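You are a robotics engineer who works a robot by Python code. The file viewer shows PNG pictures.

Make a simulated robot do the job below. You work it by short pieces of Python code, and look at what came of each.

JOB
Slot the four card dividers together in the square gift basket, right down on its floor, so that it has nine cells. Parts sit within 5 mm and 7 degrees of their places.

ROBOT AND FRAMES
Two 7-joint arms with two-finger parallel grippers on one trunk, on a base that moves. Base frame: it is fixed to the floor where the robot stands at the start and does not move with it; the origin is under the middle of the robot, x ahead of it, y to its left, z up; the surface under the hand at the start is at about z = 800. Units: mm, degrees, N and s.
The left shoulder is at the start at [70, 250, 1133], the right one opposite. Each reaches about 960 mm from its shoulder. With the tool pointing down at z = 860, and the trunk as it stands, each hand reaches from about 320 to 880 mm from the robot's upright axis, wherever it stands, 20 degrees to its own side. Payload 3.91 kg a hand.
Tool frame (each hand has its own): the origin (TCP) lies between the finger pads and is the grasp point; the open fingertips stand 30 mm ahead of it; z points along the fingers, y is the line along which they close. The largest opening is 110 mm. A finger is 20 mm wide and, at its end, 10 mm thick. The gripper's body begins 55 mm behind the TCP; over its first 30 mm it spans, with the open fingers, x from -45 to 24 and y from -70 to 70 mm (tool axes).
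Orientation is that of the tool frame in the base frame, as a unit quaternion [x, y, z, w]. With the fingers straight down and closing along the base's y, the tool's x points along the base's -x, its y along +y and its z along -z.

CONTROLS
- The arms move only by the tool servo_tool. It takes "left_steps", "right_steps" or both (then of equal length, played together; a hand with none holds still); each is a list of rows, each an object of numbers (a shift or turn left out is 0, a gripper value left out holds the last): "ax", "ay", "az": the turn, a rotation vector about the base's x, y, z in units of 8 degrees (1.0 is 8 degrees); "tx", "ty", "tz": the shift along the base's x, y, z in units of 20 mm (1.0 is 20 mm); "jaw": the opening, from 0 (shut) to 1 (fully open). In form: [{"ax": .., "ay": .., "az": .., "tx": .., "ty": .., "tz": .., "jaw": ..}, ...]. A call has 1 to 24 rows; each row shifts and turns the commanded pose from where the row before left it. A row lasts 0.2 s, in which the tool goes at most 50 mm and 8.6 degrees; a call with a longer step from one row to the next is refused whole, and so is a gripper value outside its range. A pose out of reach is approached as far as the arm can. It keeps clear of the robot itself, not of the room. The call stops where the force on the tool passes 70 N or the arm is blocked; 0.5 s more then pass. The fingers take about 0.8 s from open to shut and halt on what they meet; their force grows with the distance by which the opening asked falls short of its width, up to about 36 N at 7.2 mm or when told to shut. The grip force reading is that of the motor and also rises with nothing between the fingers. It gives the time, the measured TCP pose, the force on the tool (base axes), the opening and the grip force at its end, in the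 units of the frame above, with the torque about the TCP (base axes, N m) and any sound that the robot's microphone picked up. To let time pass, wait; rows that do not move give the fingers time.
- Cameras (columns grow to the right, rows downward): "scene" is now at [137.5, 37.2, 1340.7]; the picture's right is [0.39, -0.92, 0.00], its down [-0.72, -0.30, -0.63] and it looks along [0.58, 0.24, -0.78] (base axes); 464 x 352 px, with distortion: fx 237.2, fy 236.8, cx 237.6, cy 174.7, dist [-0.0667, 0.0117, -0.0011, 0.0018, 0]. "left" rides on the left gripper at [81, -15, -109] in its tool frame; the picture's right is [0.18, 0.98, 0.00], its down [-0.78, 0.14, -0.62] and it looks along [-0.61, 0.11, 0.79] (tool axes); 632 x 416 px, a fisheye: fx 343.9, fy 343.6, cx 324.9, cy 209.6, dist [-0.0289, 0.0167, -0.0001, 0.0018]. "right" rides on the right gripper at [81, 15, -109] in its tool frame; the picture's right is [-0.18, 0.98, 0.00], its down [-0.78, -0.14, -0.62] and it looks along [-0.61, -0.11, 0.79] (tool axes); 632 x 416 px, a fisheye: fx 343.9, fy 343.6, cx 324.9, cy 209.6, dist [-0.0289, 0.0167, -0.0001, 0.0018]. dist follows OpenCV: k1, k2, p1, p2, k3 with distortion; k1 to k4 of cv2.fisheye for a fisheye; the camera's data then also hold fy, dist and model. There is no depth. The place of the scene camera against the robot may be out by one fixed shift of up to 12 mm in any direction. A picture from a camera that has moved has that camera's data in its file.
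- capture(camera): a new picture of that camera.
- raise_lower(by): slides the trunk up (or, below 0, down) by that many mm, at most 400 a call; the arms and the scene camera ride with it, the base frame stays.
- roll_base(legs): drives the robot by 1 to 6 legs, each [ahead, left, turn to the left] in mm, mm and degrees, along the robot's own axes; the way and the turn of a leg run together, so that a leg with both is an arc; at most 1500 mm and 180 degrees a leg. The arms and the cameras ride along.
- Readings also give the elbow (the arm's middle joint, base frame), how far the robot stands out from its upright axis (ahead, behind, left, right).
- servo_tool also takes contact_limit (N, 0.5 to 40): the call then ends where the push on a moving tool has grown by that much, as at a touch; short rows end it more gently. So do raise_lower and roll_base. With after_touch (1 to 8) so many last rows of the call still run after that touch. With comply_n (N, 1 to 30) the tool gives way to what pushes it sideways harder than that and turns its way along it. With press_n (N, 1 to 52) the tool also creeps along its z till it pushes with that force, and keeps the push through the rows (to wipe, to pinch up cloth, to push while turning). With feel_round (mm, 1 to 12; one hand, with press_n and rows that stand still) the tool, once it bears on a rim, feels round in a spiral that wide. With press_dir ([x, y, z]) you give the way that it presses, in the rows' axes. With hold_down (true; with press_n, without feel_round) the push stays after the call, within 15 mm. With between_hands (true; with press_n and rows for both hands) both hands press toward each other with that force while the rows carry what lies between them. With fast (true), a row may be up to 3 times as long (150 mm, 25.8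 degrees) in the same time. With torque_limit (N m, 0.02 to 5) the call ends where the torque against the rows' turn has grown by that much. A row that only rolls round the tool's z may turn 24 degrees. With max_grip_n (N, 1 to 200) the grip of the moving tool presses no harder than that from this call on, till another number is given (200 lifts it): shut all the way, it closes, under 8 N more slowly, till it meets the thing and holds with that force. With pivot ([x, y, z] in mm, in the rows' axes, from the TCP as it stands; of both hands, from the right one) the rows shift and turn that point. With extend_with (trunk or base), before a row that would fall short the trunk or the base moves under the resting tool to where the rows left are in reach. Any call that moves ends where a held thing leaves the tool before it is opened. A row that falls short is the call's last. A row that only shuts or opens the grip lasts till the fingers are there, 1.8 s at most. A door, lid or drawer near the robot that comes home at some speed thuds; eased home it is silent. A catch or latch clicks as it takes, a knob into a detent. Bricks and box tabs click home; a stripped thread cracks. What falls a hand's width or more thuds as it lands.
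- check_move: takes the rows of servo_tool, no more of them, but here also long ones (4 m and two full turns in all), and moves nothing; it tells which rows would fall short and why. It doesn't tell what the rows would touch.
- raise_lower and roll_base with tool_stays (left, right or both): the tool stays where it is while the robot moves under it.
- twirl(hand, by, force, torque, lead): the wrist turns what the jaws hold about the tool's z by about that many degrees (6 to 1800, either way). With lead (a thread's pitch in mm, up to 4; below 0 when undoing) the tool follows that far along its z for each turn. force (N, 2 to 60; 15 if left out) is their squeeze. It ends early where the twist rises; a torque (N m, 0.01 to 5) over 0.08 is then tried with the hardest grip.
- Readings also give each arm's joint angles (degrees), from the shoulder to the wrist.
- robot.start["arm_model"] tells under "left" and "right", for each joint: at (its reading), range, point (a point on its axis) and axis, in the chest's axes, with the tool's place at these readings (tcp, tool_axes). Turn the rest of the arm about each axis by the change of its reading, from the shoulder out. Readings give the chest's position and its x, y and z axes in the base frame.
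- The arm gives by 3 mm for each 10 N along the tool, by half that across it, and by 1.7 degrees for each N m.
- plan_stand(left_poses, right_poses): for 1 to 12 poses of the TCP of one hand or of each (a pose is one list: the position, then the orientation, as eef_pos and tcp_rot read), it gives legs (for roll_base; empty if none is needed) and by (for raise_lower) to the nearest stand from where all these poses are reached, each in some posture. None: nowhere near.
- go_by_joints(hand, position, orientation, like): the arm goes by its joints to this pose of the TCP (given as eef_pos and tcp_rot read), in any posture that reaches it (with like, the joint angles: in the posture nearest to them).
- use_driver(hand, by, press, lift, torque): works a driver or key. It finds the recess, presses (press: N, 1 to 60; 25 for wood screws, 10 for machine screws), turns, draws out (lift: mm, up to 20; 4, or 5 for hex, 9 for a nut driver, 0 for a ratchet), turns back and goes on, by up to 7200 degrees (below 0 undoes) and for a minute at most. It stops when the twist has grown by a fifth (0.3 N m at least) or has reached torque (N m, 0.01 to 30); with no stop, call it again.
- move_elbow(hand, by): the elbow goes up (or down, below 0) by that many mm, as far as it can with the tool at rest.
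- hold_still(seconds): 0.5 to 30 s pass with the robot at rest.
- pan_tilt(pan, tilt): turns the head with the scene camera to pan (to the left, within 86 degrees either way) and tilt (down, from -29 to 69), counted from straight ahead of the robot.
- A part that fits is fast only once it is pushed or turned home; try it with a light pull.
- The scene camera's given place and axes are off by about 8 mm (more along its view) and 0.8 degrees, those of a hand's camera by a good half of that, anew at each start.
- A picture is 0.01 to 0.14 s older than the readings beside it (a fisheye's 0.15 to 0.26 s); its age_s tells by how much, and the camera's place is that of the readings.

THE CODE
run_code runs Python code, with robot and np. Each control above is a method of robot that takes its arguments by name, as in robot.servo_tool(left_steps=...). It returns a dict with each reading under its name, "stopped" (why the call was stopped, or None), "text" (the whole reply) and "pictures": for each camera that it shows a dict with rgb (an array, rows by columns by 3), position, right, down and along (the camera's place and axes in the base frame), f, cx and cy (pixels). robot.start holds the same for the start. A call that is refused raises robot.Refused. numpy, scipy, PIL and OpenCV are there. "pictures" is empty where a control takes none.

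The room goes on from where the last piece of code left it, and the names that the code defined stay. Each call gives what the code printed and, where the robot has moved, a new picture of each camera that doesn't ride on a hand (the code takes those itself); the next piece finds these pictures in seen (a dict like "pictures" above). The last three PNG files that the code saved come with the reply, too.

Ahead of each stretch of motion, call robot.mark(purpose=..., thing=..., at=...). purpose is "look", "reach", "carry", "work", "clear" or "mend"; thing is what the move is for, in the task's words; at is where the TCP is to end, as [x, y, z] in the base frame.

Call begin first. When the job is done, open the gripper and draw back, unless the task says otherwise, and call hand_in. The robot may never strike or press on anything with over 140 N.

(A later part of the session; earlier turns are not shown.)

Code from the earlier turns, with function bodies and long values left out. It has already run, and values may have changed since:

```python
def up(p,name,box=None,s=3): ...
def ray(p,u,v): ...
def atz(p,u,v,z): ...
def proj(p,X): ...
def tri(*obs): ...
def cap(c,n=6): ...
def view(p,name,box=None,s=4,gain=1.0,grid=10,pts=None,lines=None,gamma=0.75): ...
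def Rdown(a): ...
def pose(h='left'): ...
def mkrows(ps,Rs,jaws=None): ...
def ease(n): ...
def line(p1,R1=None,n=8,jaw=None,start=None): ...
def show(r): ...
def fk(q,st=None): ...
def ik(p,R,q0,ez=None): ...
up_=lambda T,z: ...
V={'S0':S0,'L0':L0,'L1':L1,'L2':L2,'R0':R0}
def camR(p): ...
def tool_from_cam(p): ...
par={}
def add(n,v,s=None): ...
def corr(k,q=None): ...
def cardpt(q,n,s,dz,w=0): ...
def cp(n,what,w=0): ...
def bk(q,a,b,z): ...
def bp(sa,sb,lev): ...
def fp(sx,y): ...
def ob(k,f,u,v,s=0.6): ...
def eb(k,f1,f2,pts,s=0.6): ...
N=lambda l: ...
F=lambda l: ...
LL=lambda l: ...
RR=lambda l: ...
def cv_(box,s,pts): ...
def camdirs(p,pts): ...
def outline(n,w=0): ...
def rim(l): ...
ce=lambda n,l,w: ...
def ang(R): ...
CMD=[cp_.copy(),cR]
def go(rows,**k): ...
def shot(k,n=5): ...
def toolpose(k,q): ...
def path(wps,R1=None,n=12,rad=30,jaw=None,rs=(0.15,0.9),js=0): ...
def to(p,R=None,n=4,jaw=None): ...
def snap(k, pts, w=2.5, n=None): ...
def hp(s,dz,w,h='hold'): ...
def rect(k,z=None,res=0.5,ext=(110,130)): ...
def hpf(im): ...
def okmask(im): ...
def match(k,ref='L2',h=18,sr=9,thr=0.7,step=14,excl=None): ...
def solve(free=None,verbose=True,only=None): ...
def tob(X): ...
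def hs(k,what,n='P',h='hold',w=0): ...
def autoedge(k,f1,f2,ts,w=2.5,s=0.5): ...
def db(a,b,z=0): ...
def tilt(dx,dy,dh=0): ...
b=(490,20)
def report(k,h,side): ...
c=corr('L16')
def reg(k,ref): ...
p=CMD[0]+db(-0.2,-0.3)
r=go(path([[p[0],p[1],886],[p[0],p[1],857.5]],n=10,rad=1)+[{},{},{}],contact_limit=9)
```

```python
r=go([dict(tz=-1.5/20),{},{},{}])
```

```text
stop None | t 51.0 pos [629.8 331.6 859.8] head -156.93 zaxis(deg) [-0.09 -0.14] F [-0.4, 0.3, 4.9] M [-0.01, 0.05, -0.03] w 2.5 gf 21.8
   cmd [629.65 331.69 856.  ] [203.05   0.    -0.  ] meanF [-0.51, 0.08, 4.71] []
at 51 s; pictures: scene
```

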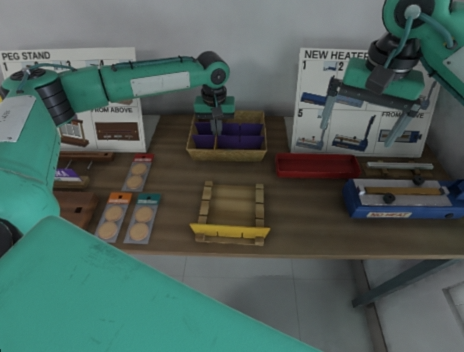

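```python
robot.mark(purpose='clear',thing='first yellow card divider',at=[630,332,920])
r=go([dict(tz=1.5/20,jaw=7/110),dict(jaw=16/110)])
print(par['Y1'])
g=np.array([par['Y1'][0]+0.5,par['Y1'][1],858.5])
robot.mark(purpose='reach',thing='second yellow card divider',at=g.tolist())
rows=path([[CMD[0][0],CMD[0][1],922],[g[0],g[1],922],g],Rdown(110.8),n=19,rad=30,jaw=0.2,rs=(0.1,0.9))+[{},{}]
c=robot.check_move(left_steps=rows)['text']; print(c,max(abs(w.get('az',0)) for w in rows)*8)
assert 'every row' in c
r=go(rows); print(r['left_joint angles'])
shot('L19',5); V['S7']=cap('scene',6); V['R4']=cap('right',6)
view(corr('L19'),'l.png',None,2,grid=20,lines=[outline(n,1) for n in ('Y1',)]+[rim('o'),outline('PN'),outline('PF')])
view(corr('L19'),'l1.png',(270,40,400,200),8,grid=10)
view(corr('S7'),'s.png',(180,170,280,260),10)
```

```text
stop None | t 51.7 pos [629.7 331.4 856.7] head -156.93 zaxis(deg) [-0.2  -0.16] F [0.1, 0.1, -0.7] M [-0.01, -0.05, -0.01] w 16.5 gf 0.1
   cmd [629.65 331.69 857.5 ] [203.05   0.    -0.  ] meanF None []
[347.73 153.89 110.75   0.6 ]
every row is in reach 6.8031633593712195
stop None | t 55.9 pos [349.5 154.2 859.2] head 110.94 zaxis(deg) [-0.09  0.06] F [0.3, 0.3, 0.6] M [0.01, 0.01, 0.0] w 22.2 gf 0.0
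   cmd [348.23 153.89 858.5 ] [110.8   0.    0. ] meanF [0.09, -0.53, -0.62] []
[77.8, 45.8, -94.5, 139.8, 74.3, -88.0, 25.6]
L19 cam-implied [350.71 152.93 859.87] [110.93   0.03  -0.04]
at 56 s; pictures: scene, l.png, l1.png, s.png
```

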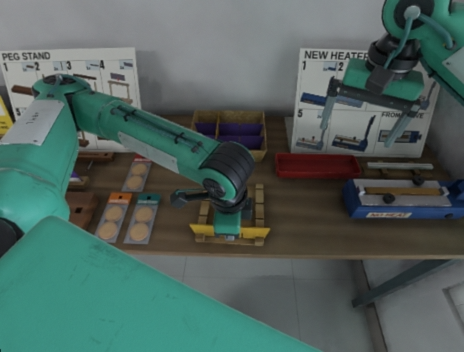

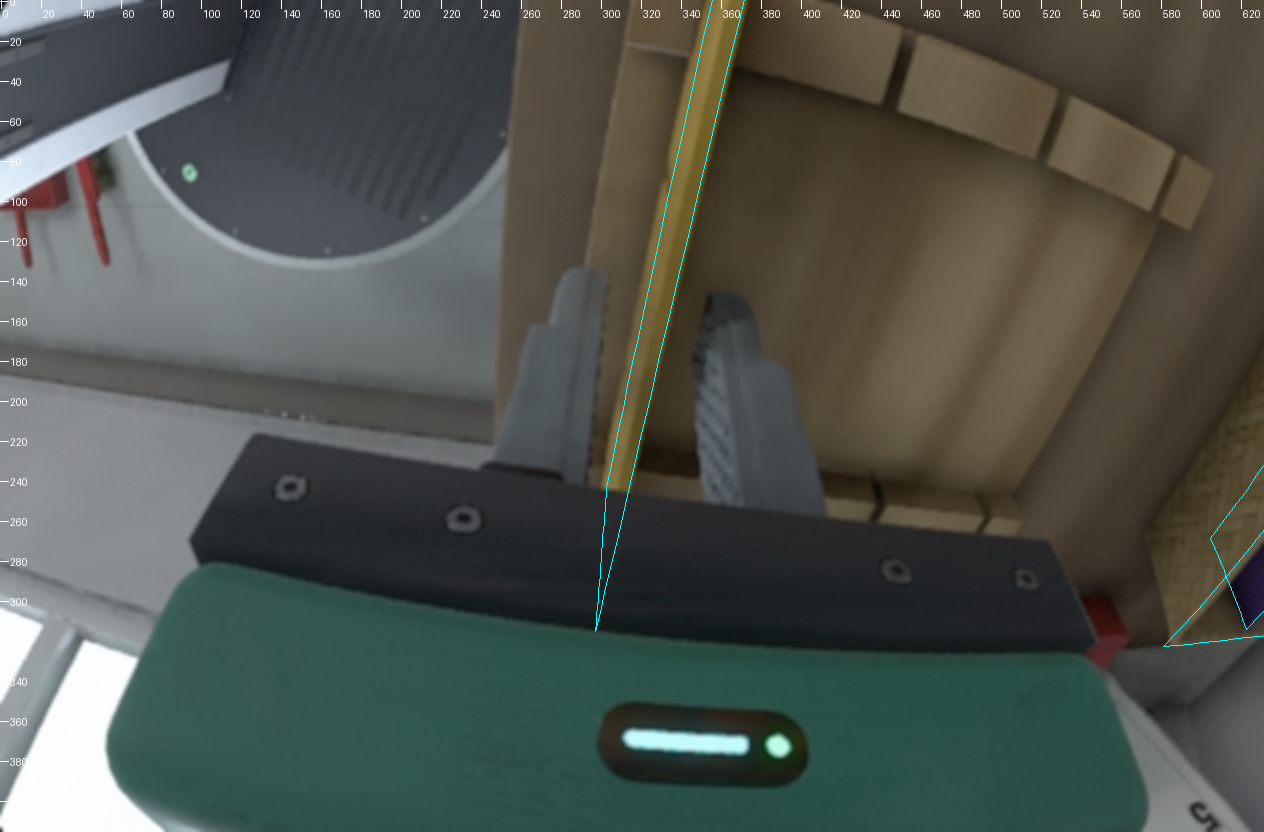

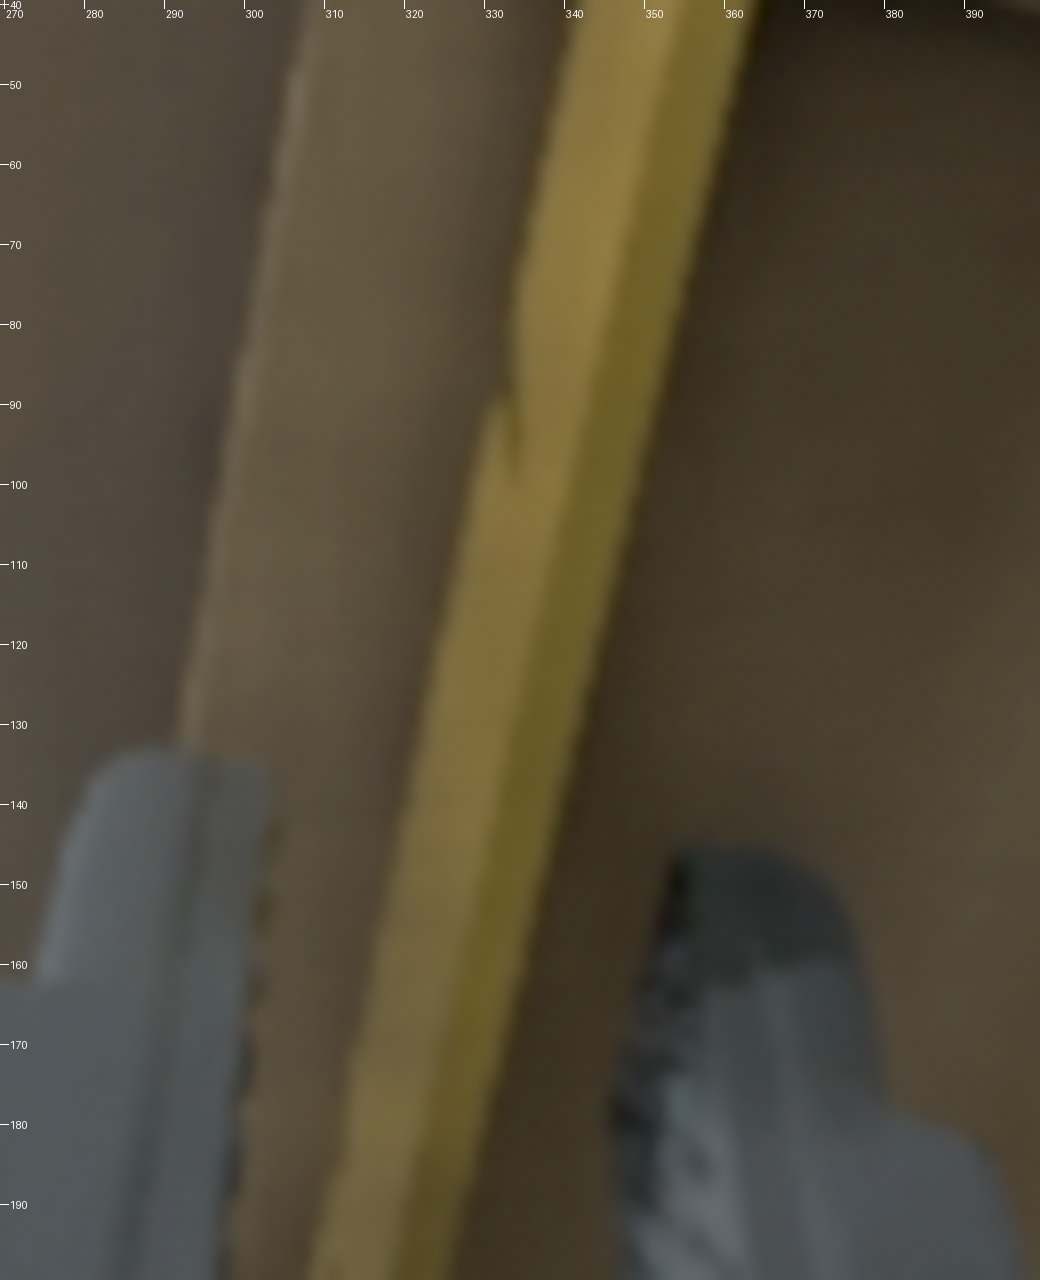

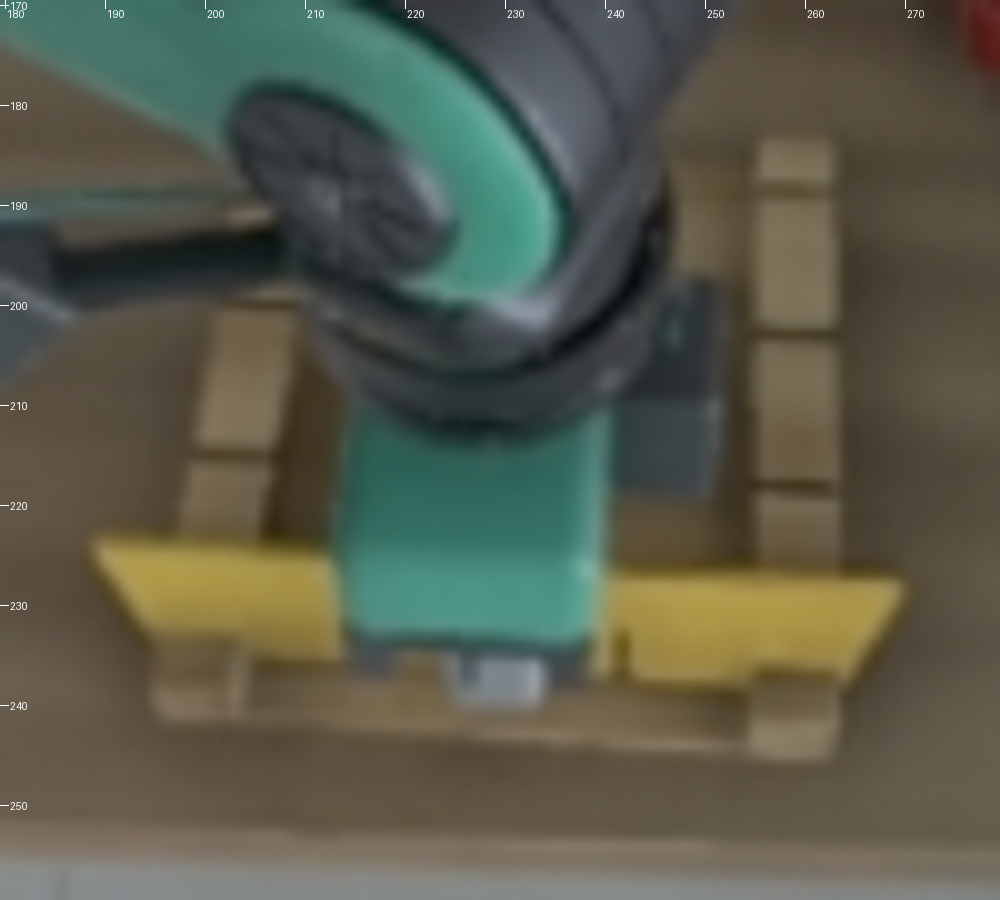

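```python
d=db(-0.5,0.8)
r=go([dict(tx=float(d[0]/20),ty=float(d[1]/20),jaw=0.1),dict(jaw=0)],max_grip_n=20)
assert 1<r['left_gripper_width']<4
mid=(cp('PN','SR')(par)+cp('PF','SR')(par))/2; tg=mid+db(-0.4,-0.5)
robot.mark(purpose='carry',thing='second yellow card divider',at=[float(tg[0]),float(tg[1]),858])
rows=path([[CMD[0][0],CMD[0][1],938],[tg[0]-8,tg[1]-4,940],[tg[0],tg[1],920]],Rdown(203.05),n=18,rs=(0.13,0.95))+[{},{}]
r=go(rows); print(r['left_joint angles'])
shot('L20',6); V['R5']=cap('right',8); reg('L20','L16')
add('h3',[0.5,5.5,0],[2,1,0.3]); report('L20','h3','R')
c=corr('L20')
view(c,'l.png',None,2,grid=20,lines=[rim('o'),outline('PN',-1),outline('PF',-1)])
view(c,'l1.png',(300,50,370,120),12,grid=10,pts=proj(c,[cardpt(par,'PN',-par['dP'][2]-s,dz,w) for s,dz,w in ((4.7,0,1),(4.7,0,-1),(1.8,26,-1))]))
view(corr('R5'),'r.png',(490,20,632,220),7,grid=10)
```

```text
stop None | t 57.8 pos [347.  153.9 859.2] head 110.87 zaxis(deg) [-0.29 -0.22] F [-0.8, -0.9, 3.1] M [0.05, 0.03, -0.02] w 2.4 gf 19.7
   cmd [347.46 154.44 858.5 ] [110.8   0.    0. ] meanF None []
stop None | t 62.5 pos [657.5 264.5 919.4] head -156.8 zaxis(deg) [-0.11 -0.02] F [0.0, 0.4, -0.1] M [-0.01, 0.01, 0.01] w 2.4 gf 19.4
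   cmd [658.23 266.24 920.  ] [203.05  -0.     0.  ] meanF [-0.31, 0.07, -0.16] []
[85.6, 43.2, -86.0, 87.7, 86.6, -90.8, 67.7]
L20 cam-implied [658.17 265.78 920.67] [203.23  -0.13   0.03]
L20 L16 8 [-0.66 -0.37] [0.06 0.12]
L20 L7 7 [-0.86 -0.3 ] [0.07 0.18]
cost 1.9 36
dL20 [ 0.55  0.66 -0.32  0.02 -0.03  0.05] +- [0.27 0.27 0.39 0.11 0.11 0.08]
 match rms {('L20', 'L16'): 0.13, ('L20', 'L7'): 0.18}
tool [ -1.57 -37.35 919.2 ] [203.21  -0.06   0.03] h3 [0.5 5.5 0. ]
PN slot [-30.23 -37.13 853.08] yellow mouth [-31.52 -37.48 861.45]
PF slot [ 28.29 -36.73 853.29] yellow mouth [ 27.31 -37.14 861.41]
at 63 s; pictures: scene, l.png, l1.png, r.png
```

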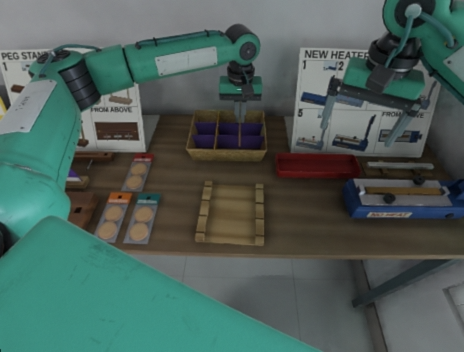

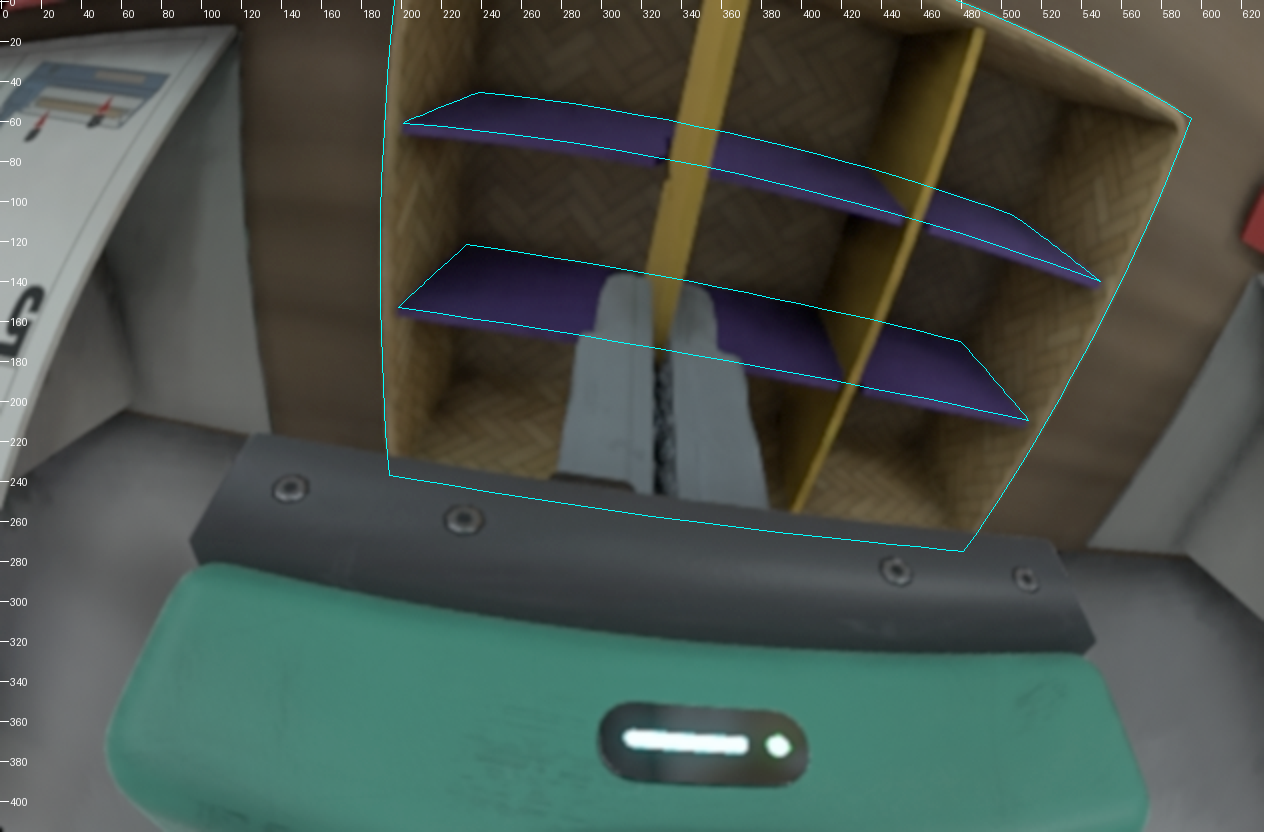

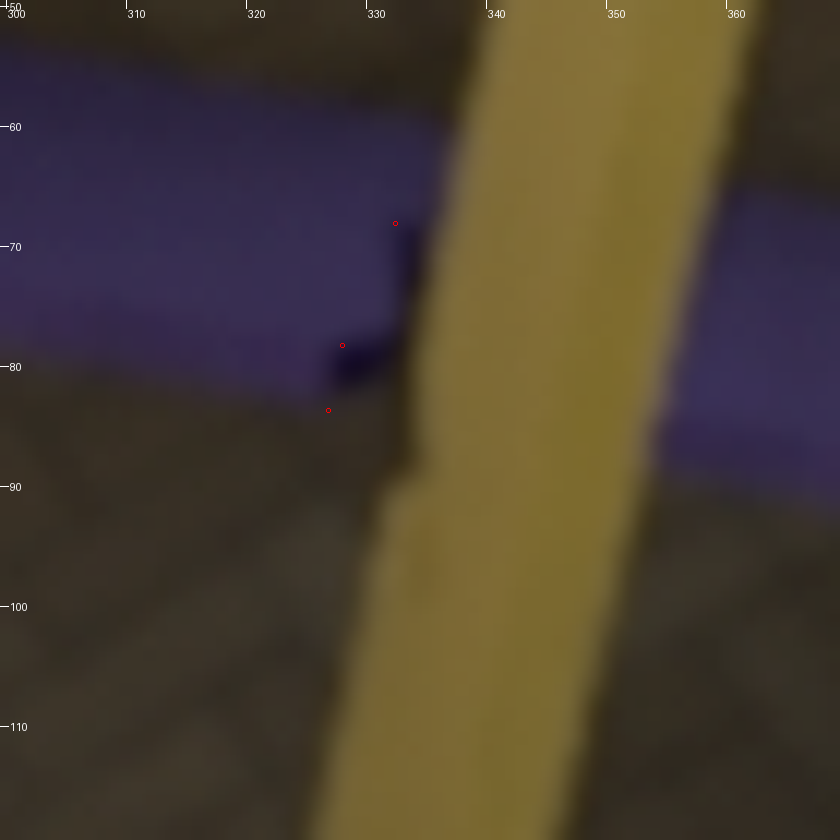

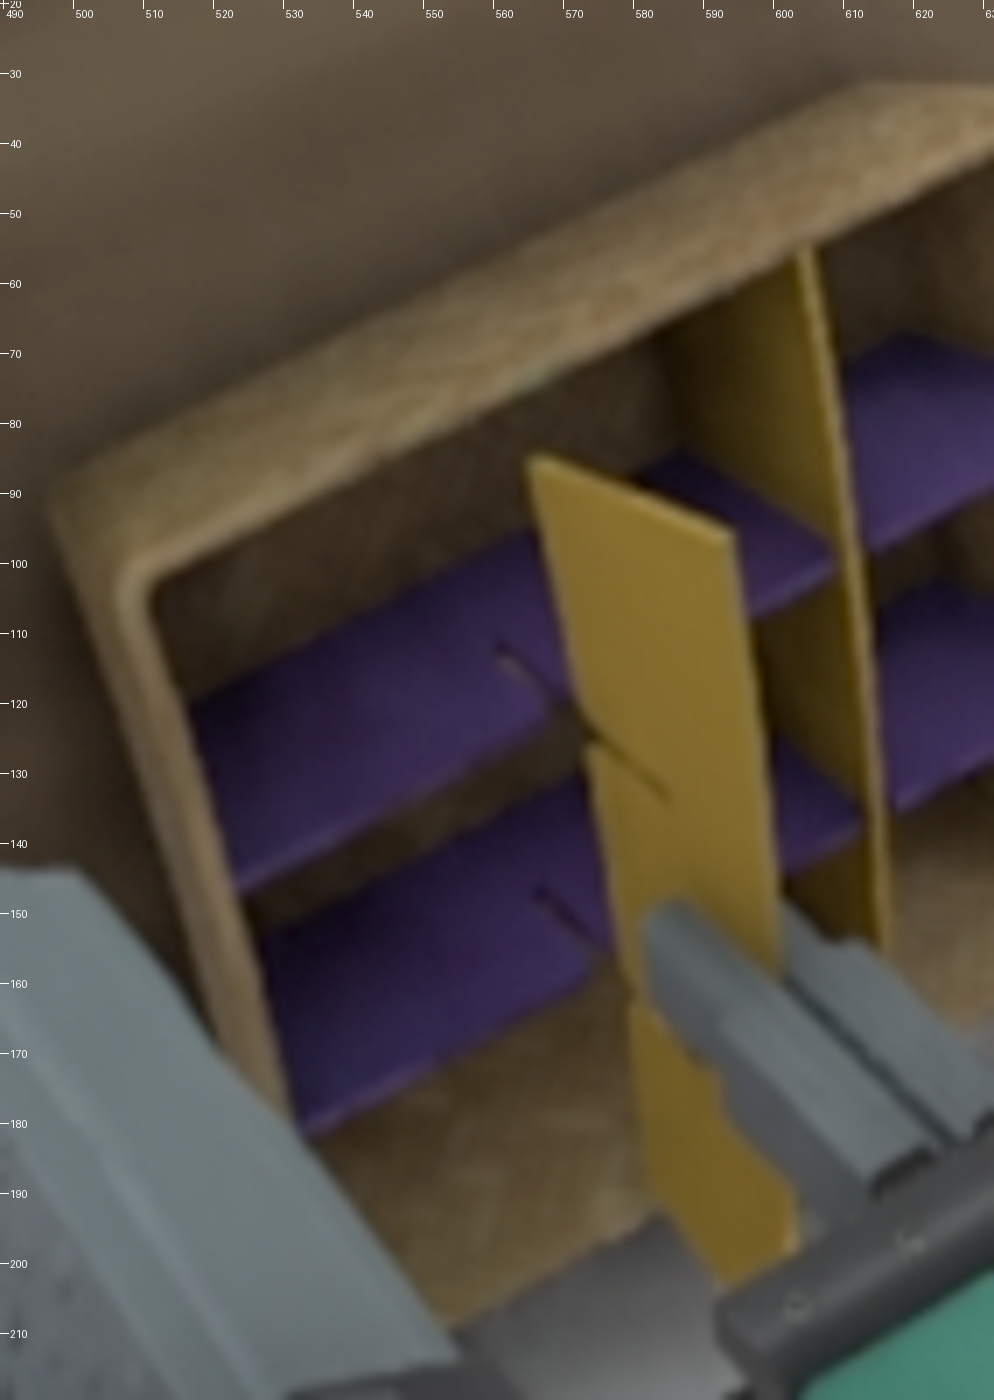

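```python
par['h3']=np.array([1.0,5.7,0.1])
for n in ('PN','PF'):
    add(n+'2',par[n],[0.7,0.7,.4,.3,.1])
    autoedge('L20',*ce(n+'2','T',1),[0.05,0.15,0.25,0.42,0.5,0.8,0.88,0.95],2.5)
    autoedge('L20',*ce(n+'2','B',-1),[0.1,0.18,0.45,0.52,0.8,0.9],2.5)
solve(['PN2','PF2'],only=['L20'])
def report(k,h,side):
    t,R=toolpose(k,par); print('tool',tob(t),ang(R),h,par[h]); e=[]
    for n,wh in (('PN2','UL'),('PF2','UR')):
        a,b_=tob(cp(n,'M'+side)(par)),tob(hs(k,wh,'Y',h)(par,None)); print(n,'slot',a,'yellow mouth',b_); e.append((a-b_)[:2])
    return np.mean(e,0)
e=report('L20','h3','R'); print(e); assert np.linalg.norm(e)<3
p=CMD[0]+db(*e)
r=go(path([[p[0],p[1],913],[p[0],p[1],890]],n=7,rad=3)+[{},{}],contact_limit=3)
assert r['stopped'] is None
shot('L21',5); V['R6']=cap('right',6); reg('L21','L20'); e=report('L21','h3','R'); print(e)
view(corr('L21'),'l.png',None,2,grid=20,lines=[rim('o'),outline('PN2',-1),outline('PF2',-1)])
view(corr('R6'),'r.png',(490,20,632,200),6,grid=10)
```

```text
L20 [-0.4 -0.5 -0.5 -0.2 -0.5 -0.3 -0.2 -0.2]
L20 [-0.2  0.3 -0.2  0.  -0.2  0.1]
L20 [ 0.2  0.2  0.2  0.2 -0.1  0.1  0.   0.1]
L20 [-0.1  0.6 -0.2  0.3  0.2 -0.2]
cost 3.3 68
PN2 [617.48 288.33 112.77  -0.24 853.08] +- [0.29 0.65 0.08 0.17 0.1 ]
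PF2 [671.6  311.61 112.49  -0.09 853.29] +- [0.3  0.65 0.09 0.19 0.1 ]
 match rms {('L20', 'L16'): 0.13, ('L20', 'L7'): 0.18}
tool [ -1.57 -37.35 919.2 ] [203.21  -0.06   0.03] h3 [1.  5.7 0.1]
PN2 slot [-30.28 -37.13 826.94] yellow mouth [-32.02 -37.48 861.2 ]
PF2 slot [ 28.38 -36.73 827.15] yellow mouth [ 26.81 -37.15 861.26]
[1.66 0.38]
stop None | t 64.6 pos [658.9 266.6 890.3] head -156.8 zaxis(deg) [-0.11 -0.02] F [0.0, -0.6, -0.6] M [0.01, -0.02, -0.02] w 2.4 gf 19.2
   cmd [659.61 267.23 890.  ] [203.05  -0.     0.  ] meanF [-0.02, 0.09, -0.24] []
L21 cam-implied [660.23 268.31 891.89] [203.33  -0.11   0.03]
L21 L20 12 [-0.55 -0.45] [0.11 0.18]
L21 L7 7 [-0.62 -0.42] [0.11 0.09]
cost 1.6 44
dL21 [0.34 0.51 0.45 0.02 0.01 0.04] +- [0.2  0.2  0.3  0.11 0.11 0.07]
 match rms {('L21', 'L20'): 0.12, ('L21', 'L7'): 0.15}
tool [  0.39 -36.3  890.68] [203.23  -0.08   0.02] h3 [1.  5.7 0.1]
PN2 slot [-30.28 -37.13 826.94] yellow mouth [-30.1  -36.44 832.69]
PF2 slot [ 28.38 -36.73 827.15] yellow mouth [ 28.74 -36.08 832.73]
[-0.27 -0.67]
at 65 s; pictures: scene, l.png, r.png
```

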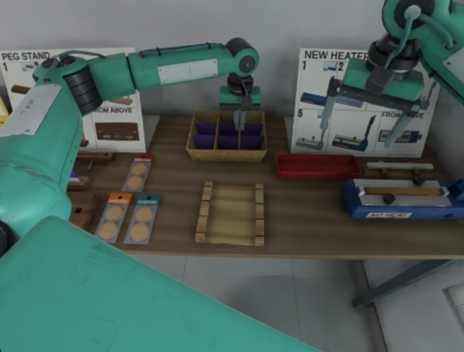

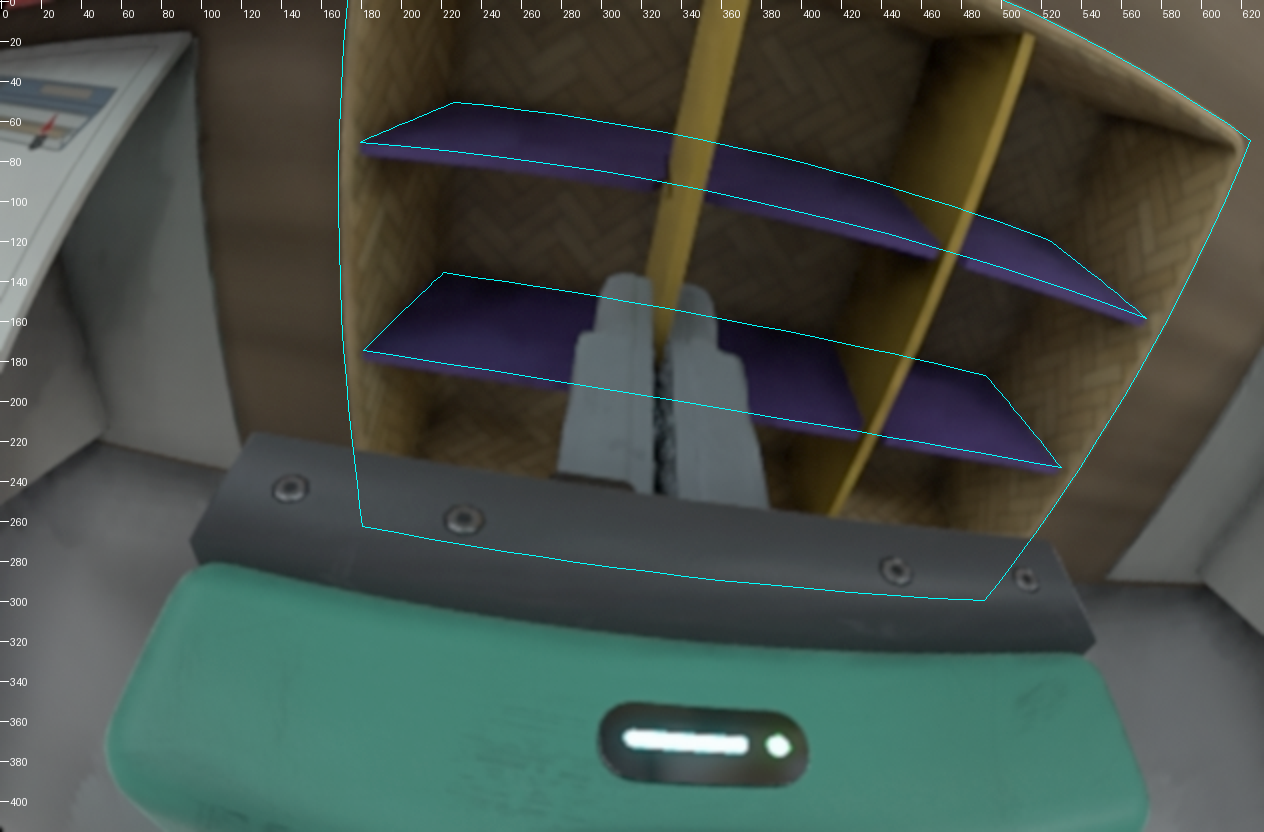

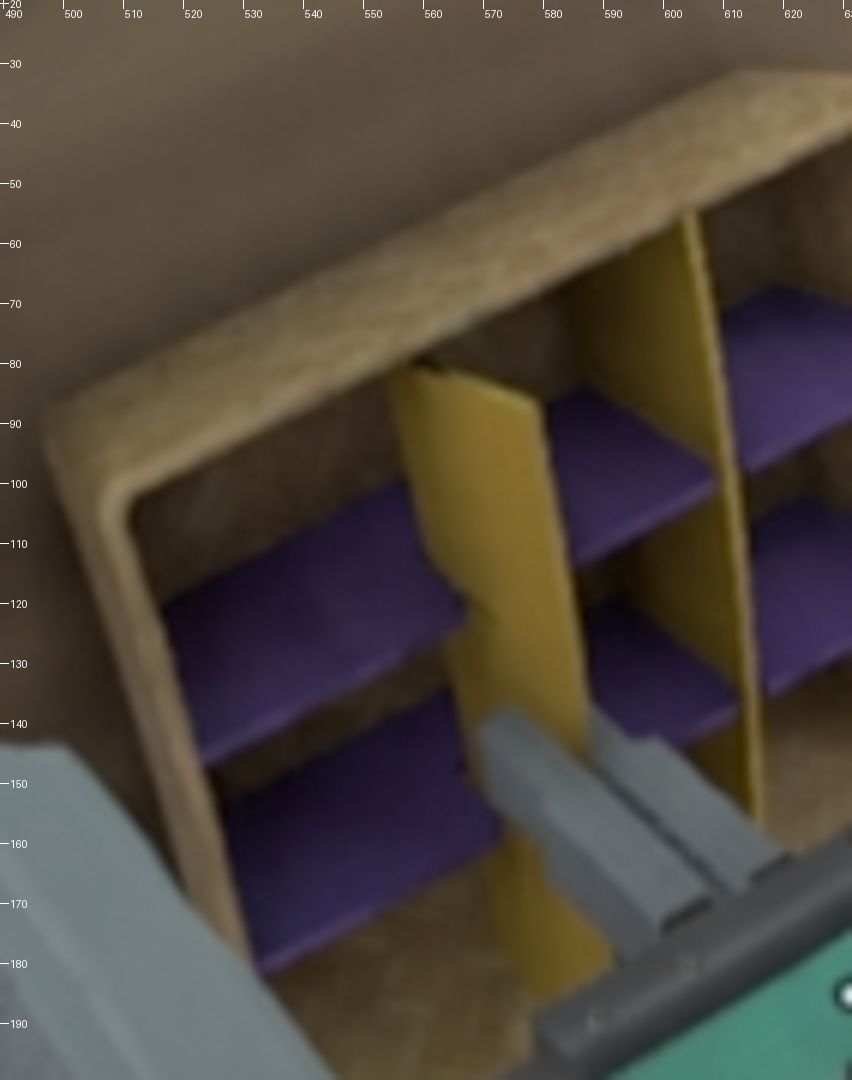

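```python
p=CMD[0]+db(0,-0.4)
robot.mark(purpose='work',thing='second yellow card divider',at=[float(p[0]),float(p[1]),858])
r=go(path([[p[0],p[1],887],[p[0],p[1],856.5]],n=10,rad=1)+[{},{},{}],contact_limit=10)
shot('L22',5); V['R7']=cap('right',6)
if r['stopped']: del V['L22']['cmd']
reg('L22','L21'); report('L22','h3','R')
view(corr('L22'),'l.png',None,2,grid=20,lines=[rim('o'),outline('PN2',-1),outline('PF2',-1)])
view(corr('R7'),'r.png',(490,20,632,200),6,grid=10)
```

```text
stop None | t 67.3 pos [659.4 266.8 859.1] head -156.68 zaxis(deg) [0.09 0.14] F [-0.8, -0.1, 7.5] M [-0.02, 0.01, 0.01] w 2.4 gf 19.8
   cmd [659.77 266.86 856.5 ] [203.05  -0.     0.  ] meanF [-1.02, 0.23, 6.21] []
L22 cam-implied [660.75 268.01 860.16] [203.34   0.12   0.02]
L22 L21 10 [-0.31 -0.31] [0.15 0.22]
L22 L7 10 [-0.33 -0.35] [0.13 0.26]
cost 7.2 46
dL22 [ 0.15  0.34  0.52 -0.    0.04  0.06] +- [0.14 0.15 0.25 0.11 0.12 0.07]
 match rms {('L22', 'L21'): 0.27, ('L22', 'L7'): 0.33}
tool [  0.45 -36.69 858.6 ] [203.29   0.02   0.05] h3 [1.  5.7 0.1]
PN2 slot [-30.28 -37.13 826.94] yellow mouth [-29.93 -36.87 800.56]
PF2 slot [ 28.38 -36.73 827.15] yellow mouth [ 28.91 -36.45 800.7 ]
at 67 s; pictures: scene, l.png, r.png
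```

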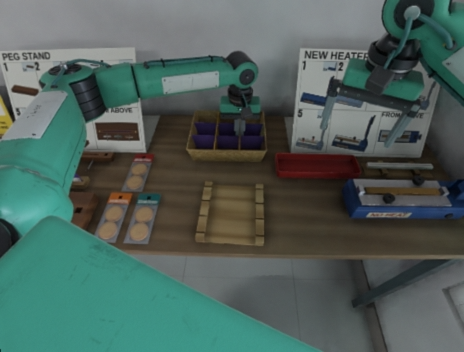

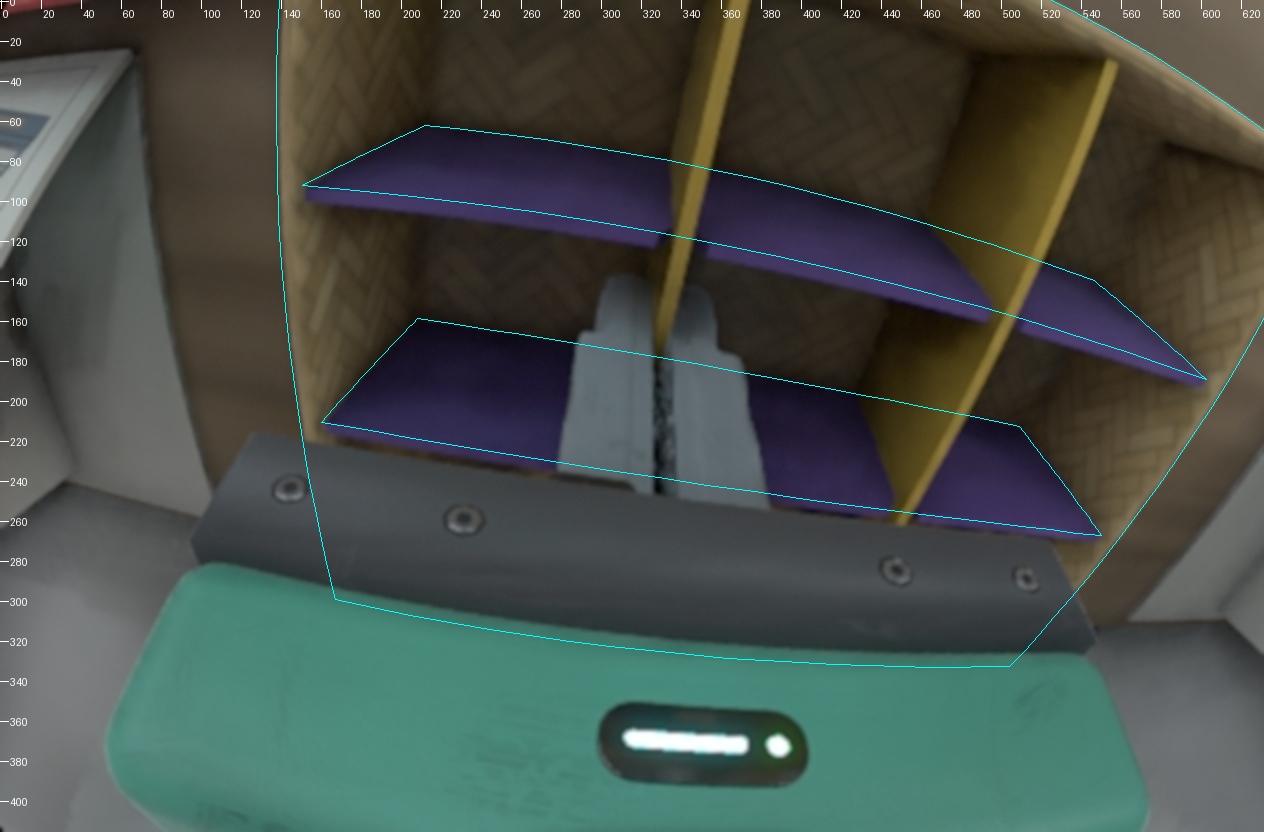

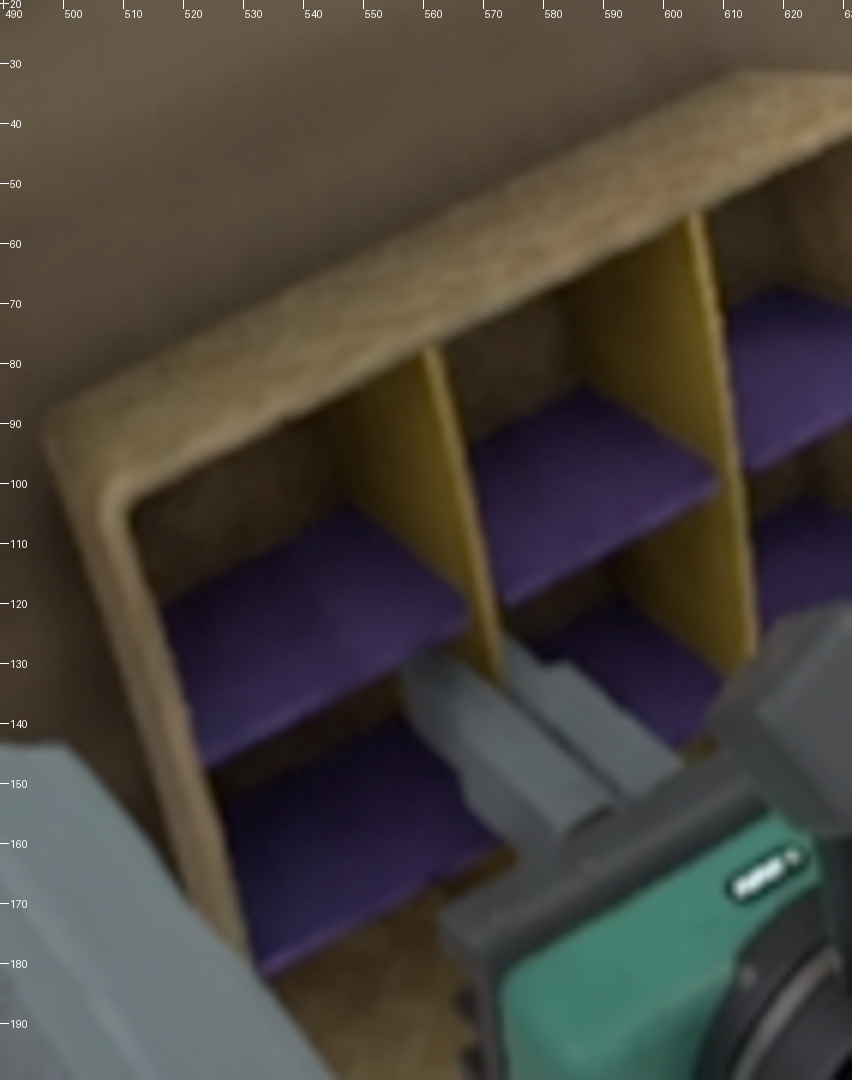

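```python
end=[575,300,1020]
robot.mark(purpose='clear',thing='second yellow card divider',at=end)
r=go([dict(tz=2/20,jaw=7/110),dict(jaw=18/110)])
r=go(path([[CMD[0][0],CMD[0][1],930],end],n=9,rad=25,jaw=1.0,js=0.35)+[{},{}])
shot('L23',5); V['R8']=cap('right',6); V['S8']=cap('scene',6)
for n in ('PN2','PF2'):
    autoedge('L23',*ce(n,'T',1),[0.05,0.15,0.25,0.42,0.5,0.8,0.88,0.95],2.5)
for nm,bb in (('YL',35.9),('YR',-35.9)):
    c=bk(par,0,bb,0); par[nm]=np.array([c[0],c[1],par['B'][2]+180,0,853.2])
for nm,aa in (('PA',29.4),('PB',-29.4)):
    c=bk(par,aa,0,0); par[nm]=np.array([c[0],c[1],par['B'][2]+90,0,853.2])
tops=[[cp(n,'TL')(par),cp(n,'TR')(par)] for n in ('YL','YR','PA','PB')]
view(corr('L23'),'l.png',(140,0,520,270),3,grid=20,lines=[rim('o')]+tops)
view(corr('R8'),'r.png',(490,20,632,220),5,grid=10,lines=tops)
view(V['S8'],'s.png',(175,95,290,255),7)
```

```text
stop None | t 68.0 pos [660.6 265.9 858.1] head -156.68 zaxis(deg) [-0.02  0.11] F [-1.1, -0.1, 0.4] M [-0.04, -0.03, -0.01] w 18.0 gf 0.1
   cmd [659.77 266.86 858.5 ] [203.05  -0.     0.  ] meanF None []
stop None | t 70.3 pos [ 574.7  298.5 1020.1] head -156.82 zaxis(deg) [ 0.25 -0.07] F [-0.2, -1.0, -0.1] M [0.06, 0.01, 0.02] w 109.6 gf 0.1
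   cmd [ 575.  300. 1020.] [203.05  -0.     0.  ] meanF [-0.55, -0.08, -0.17] []
L23 cam-implied [ 575.23  300.63 1021.93] [203.15   0.18  -0.11]
L23 [-1.1 -1.1 -1.1 -1.  -1.  -0.8 -0.7 -0.8]
L23 [-1.1 -1.2 -1.1 -0.9 -0.9 -0.8 -0.7 -2.3]
at 70 s; pictures: scene, l.png, r.png, s.png
```

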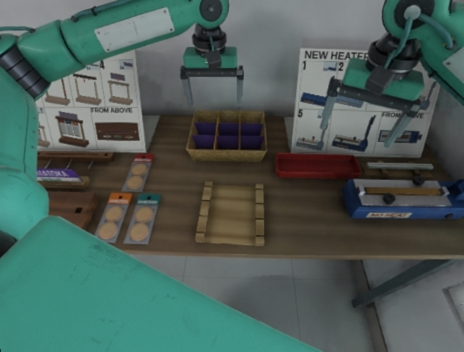

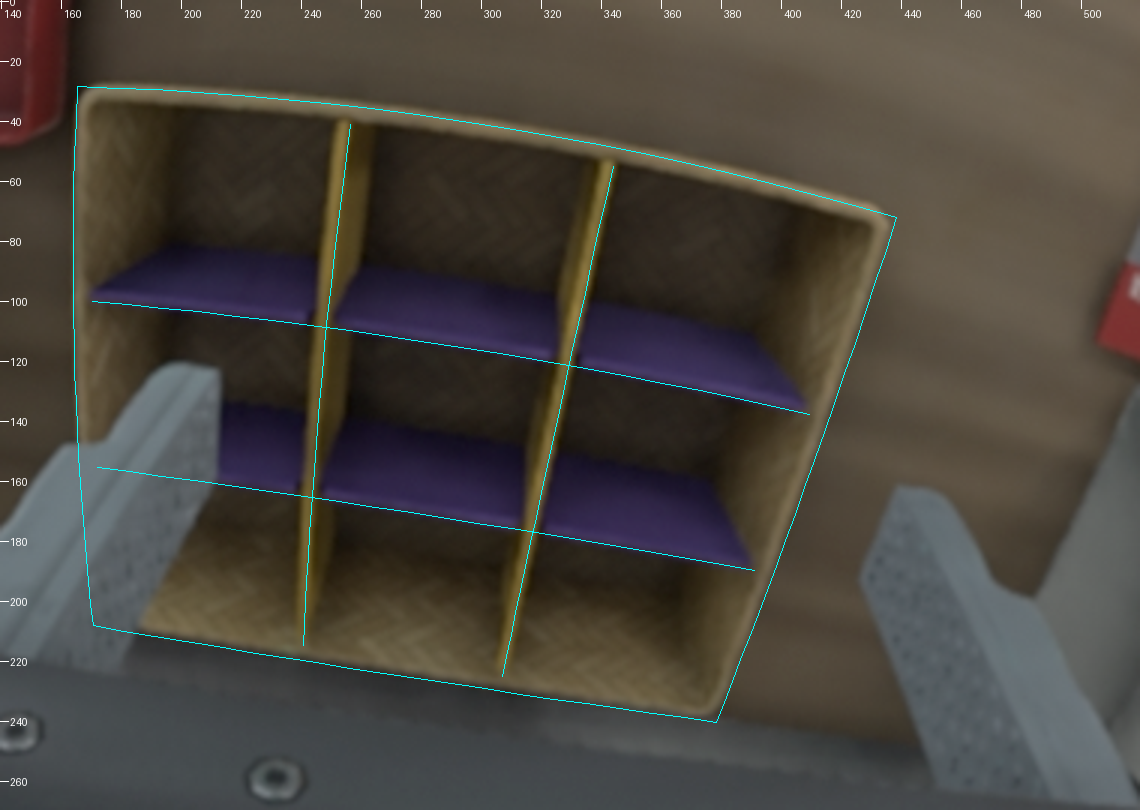

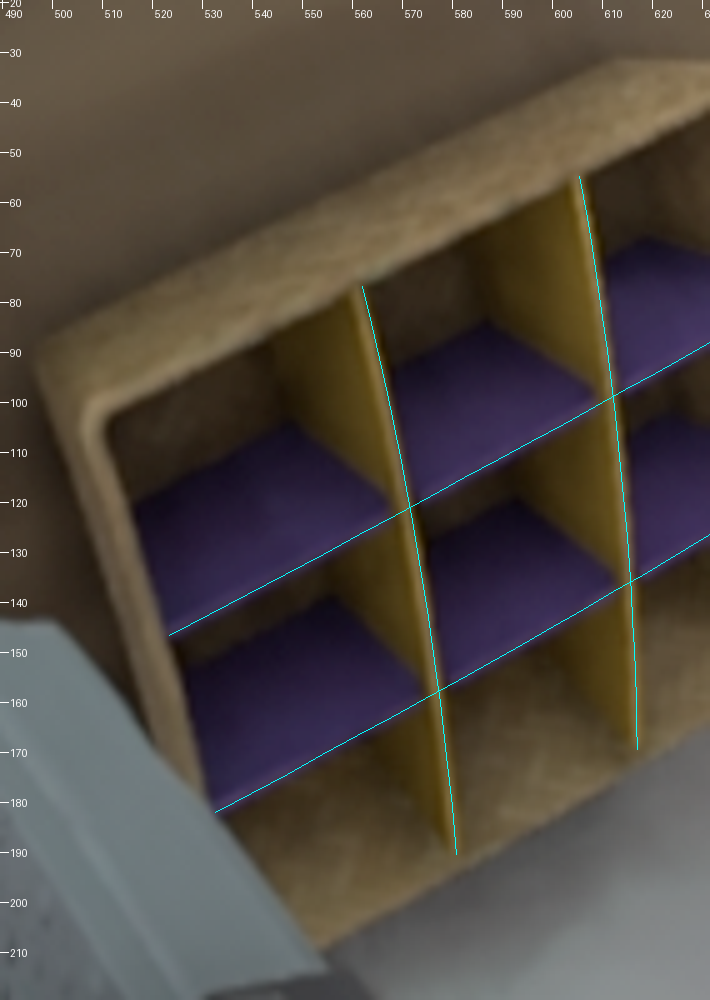

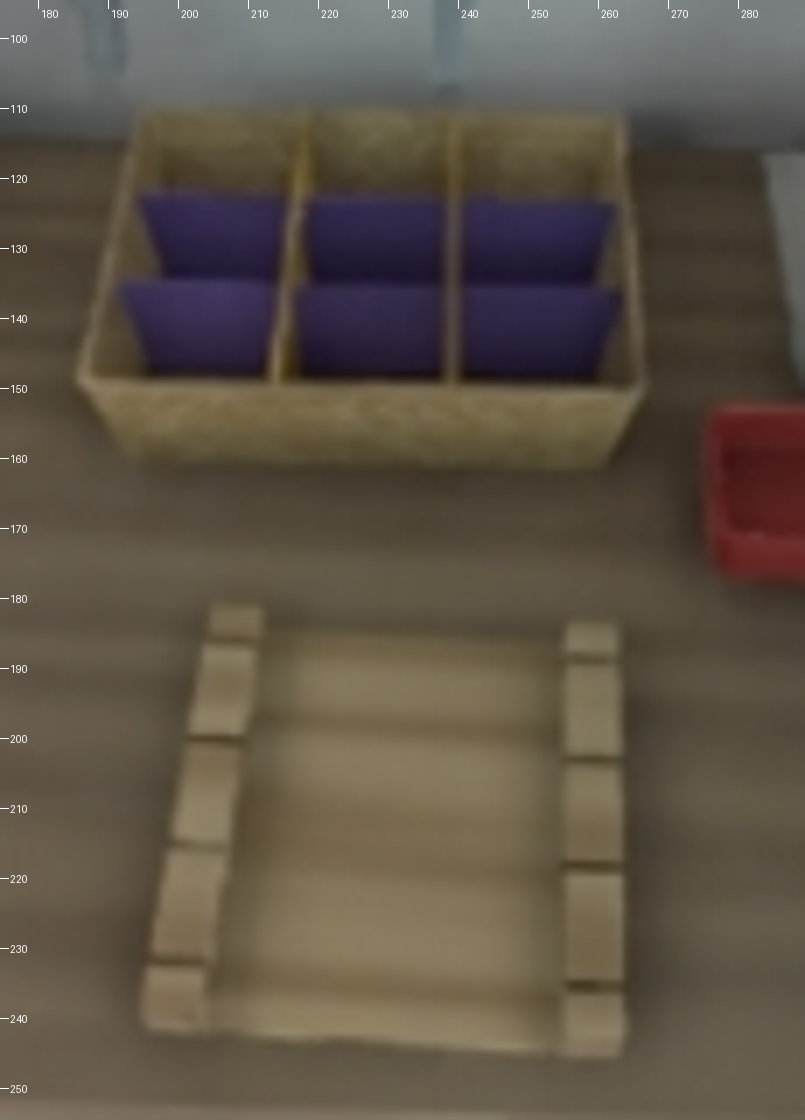

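Request:
hand_in()

```text
Handed in.
```

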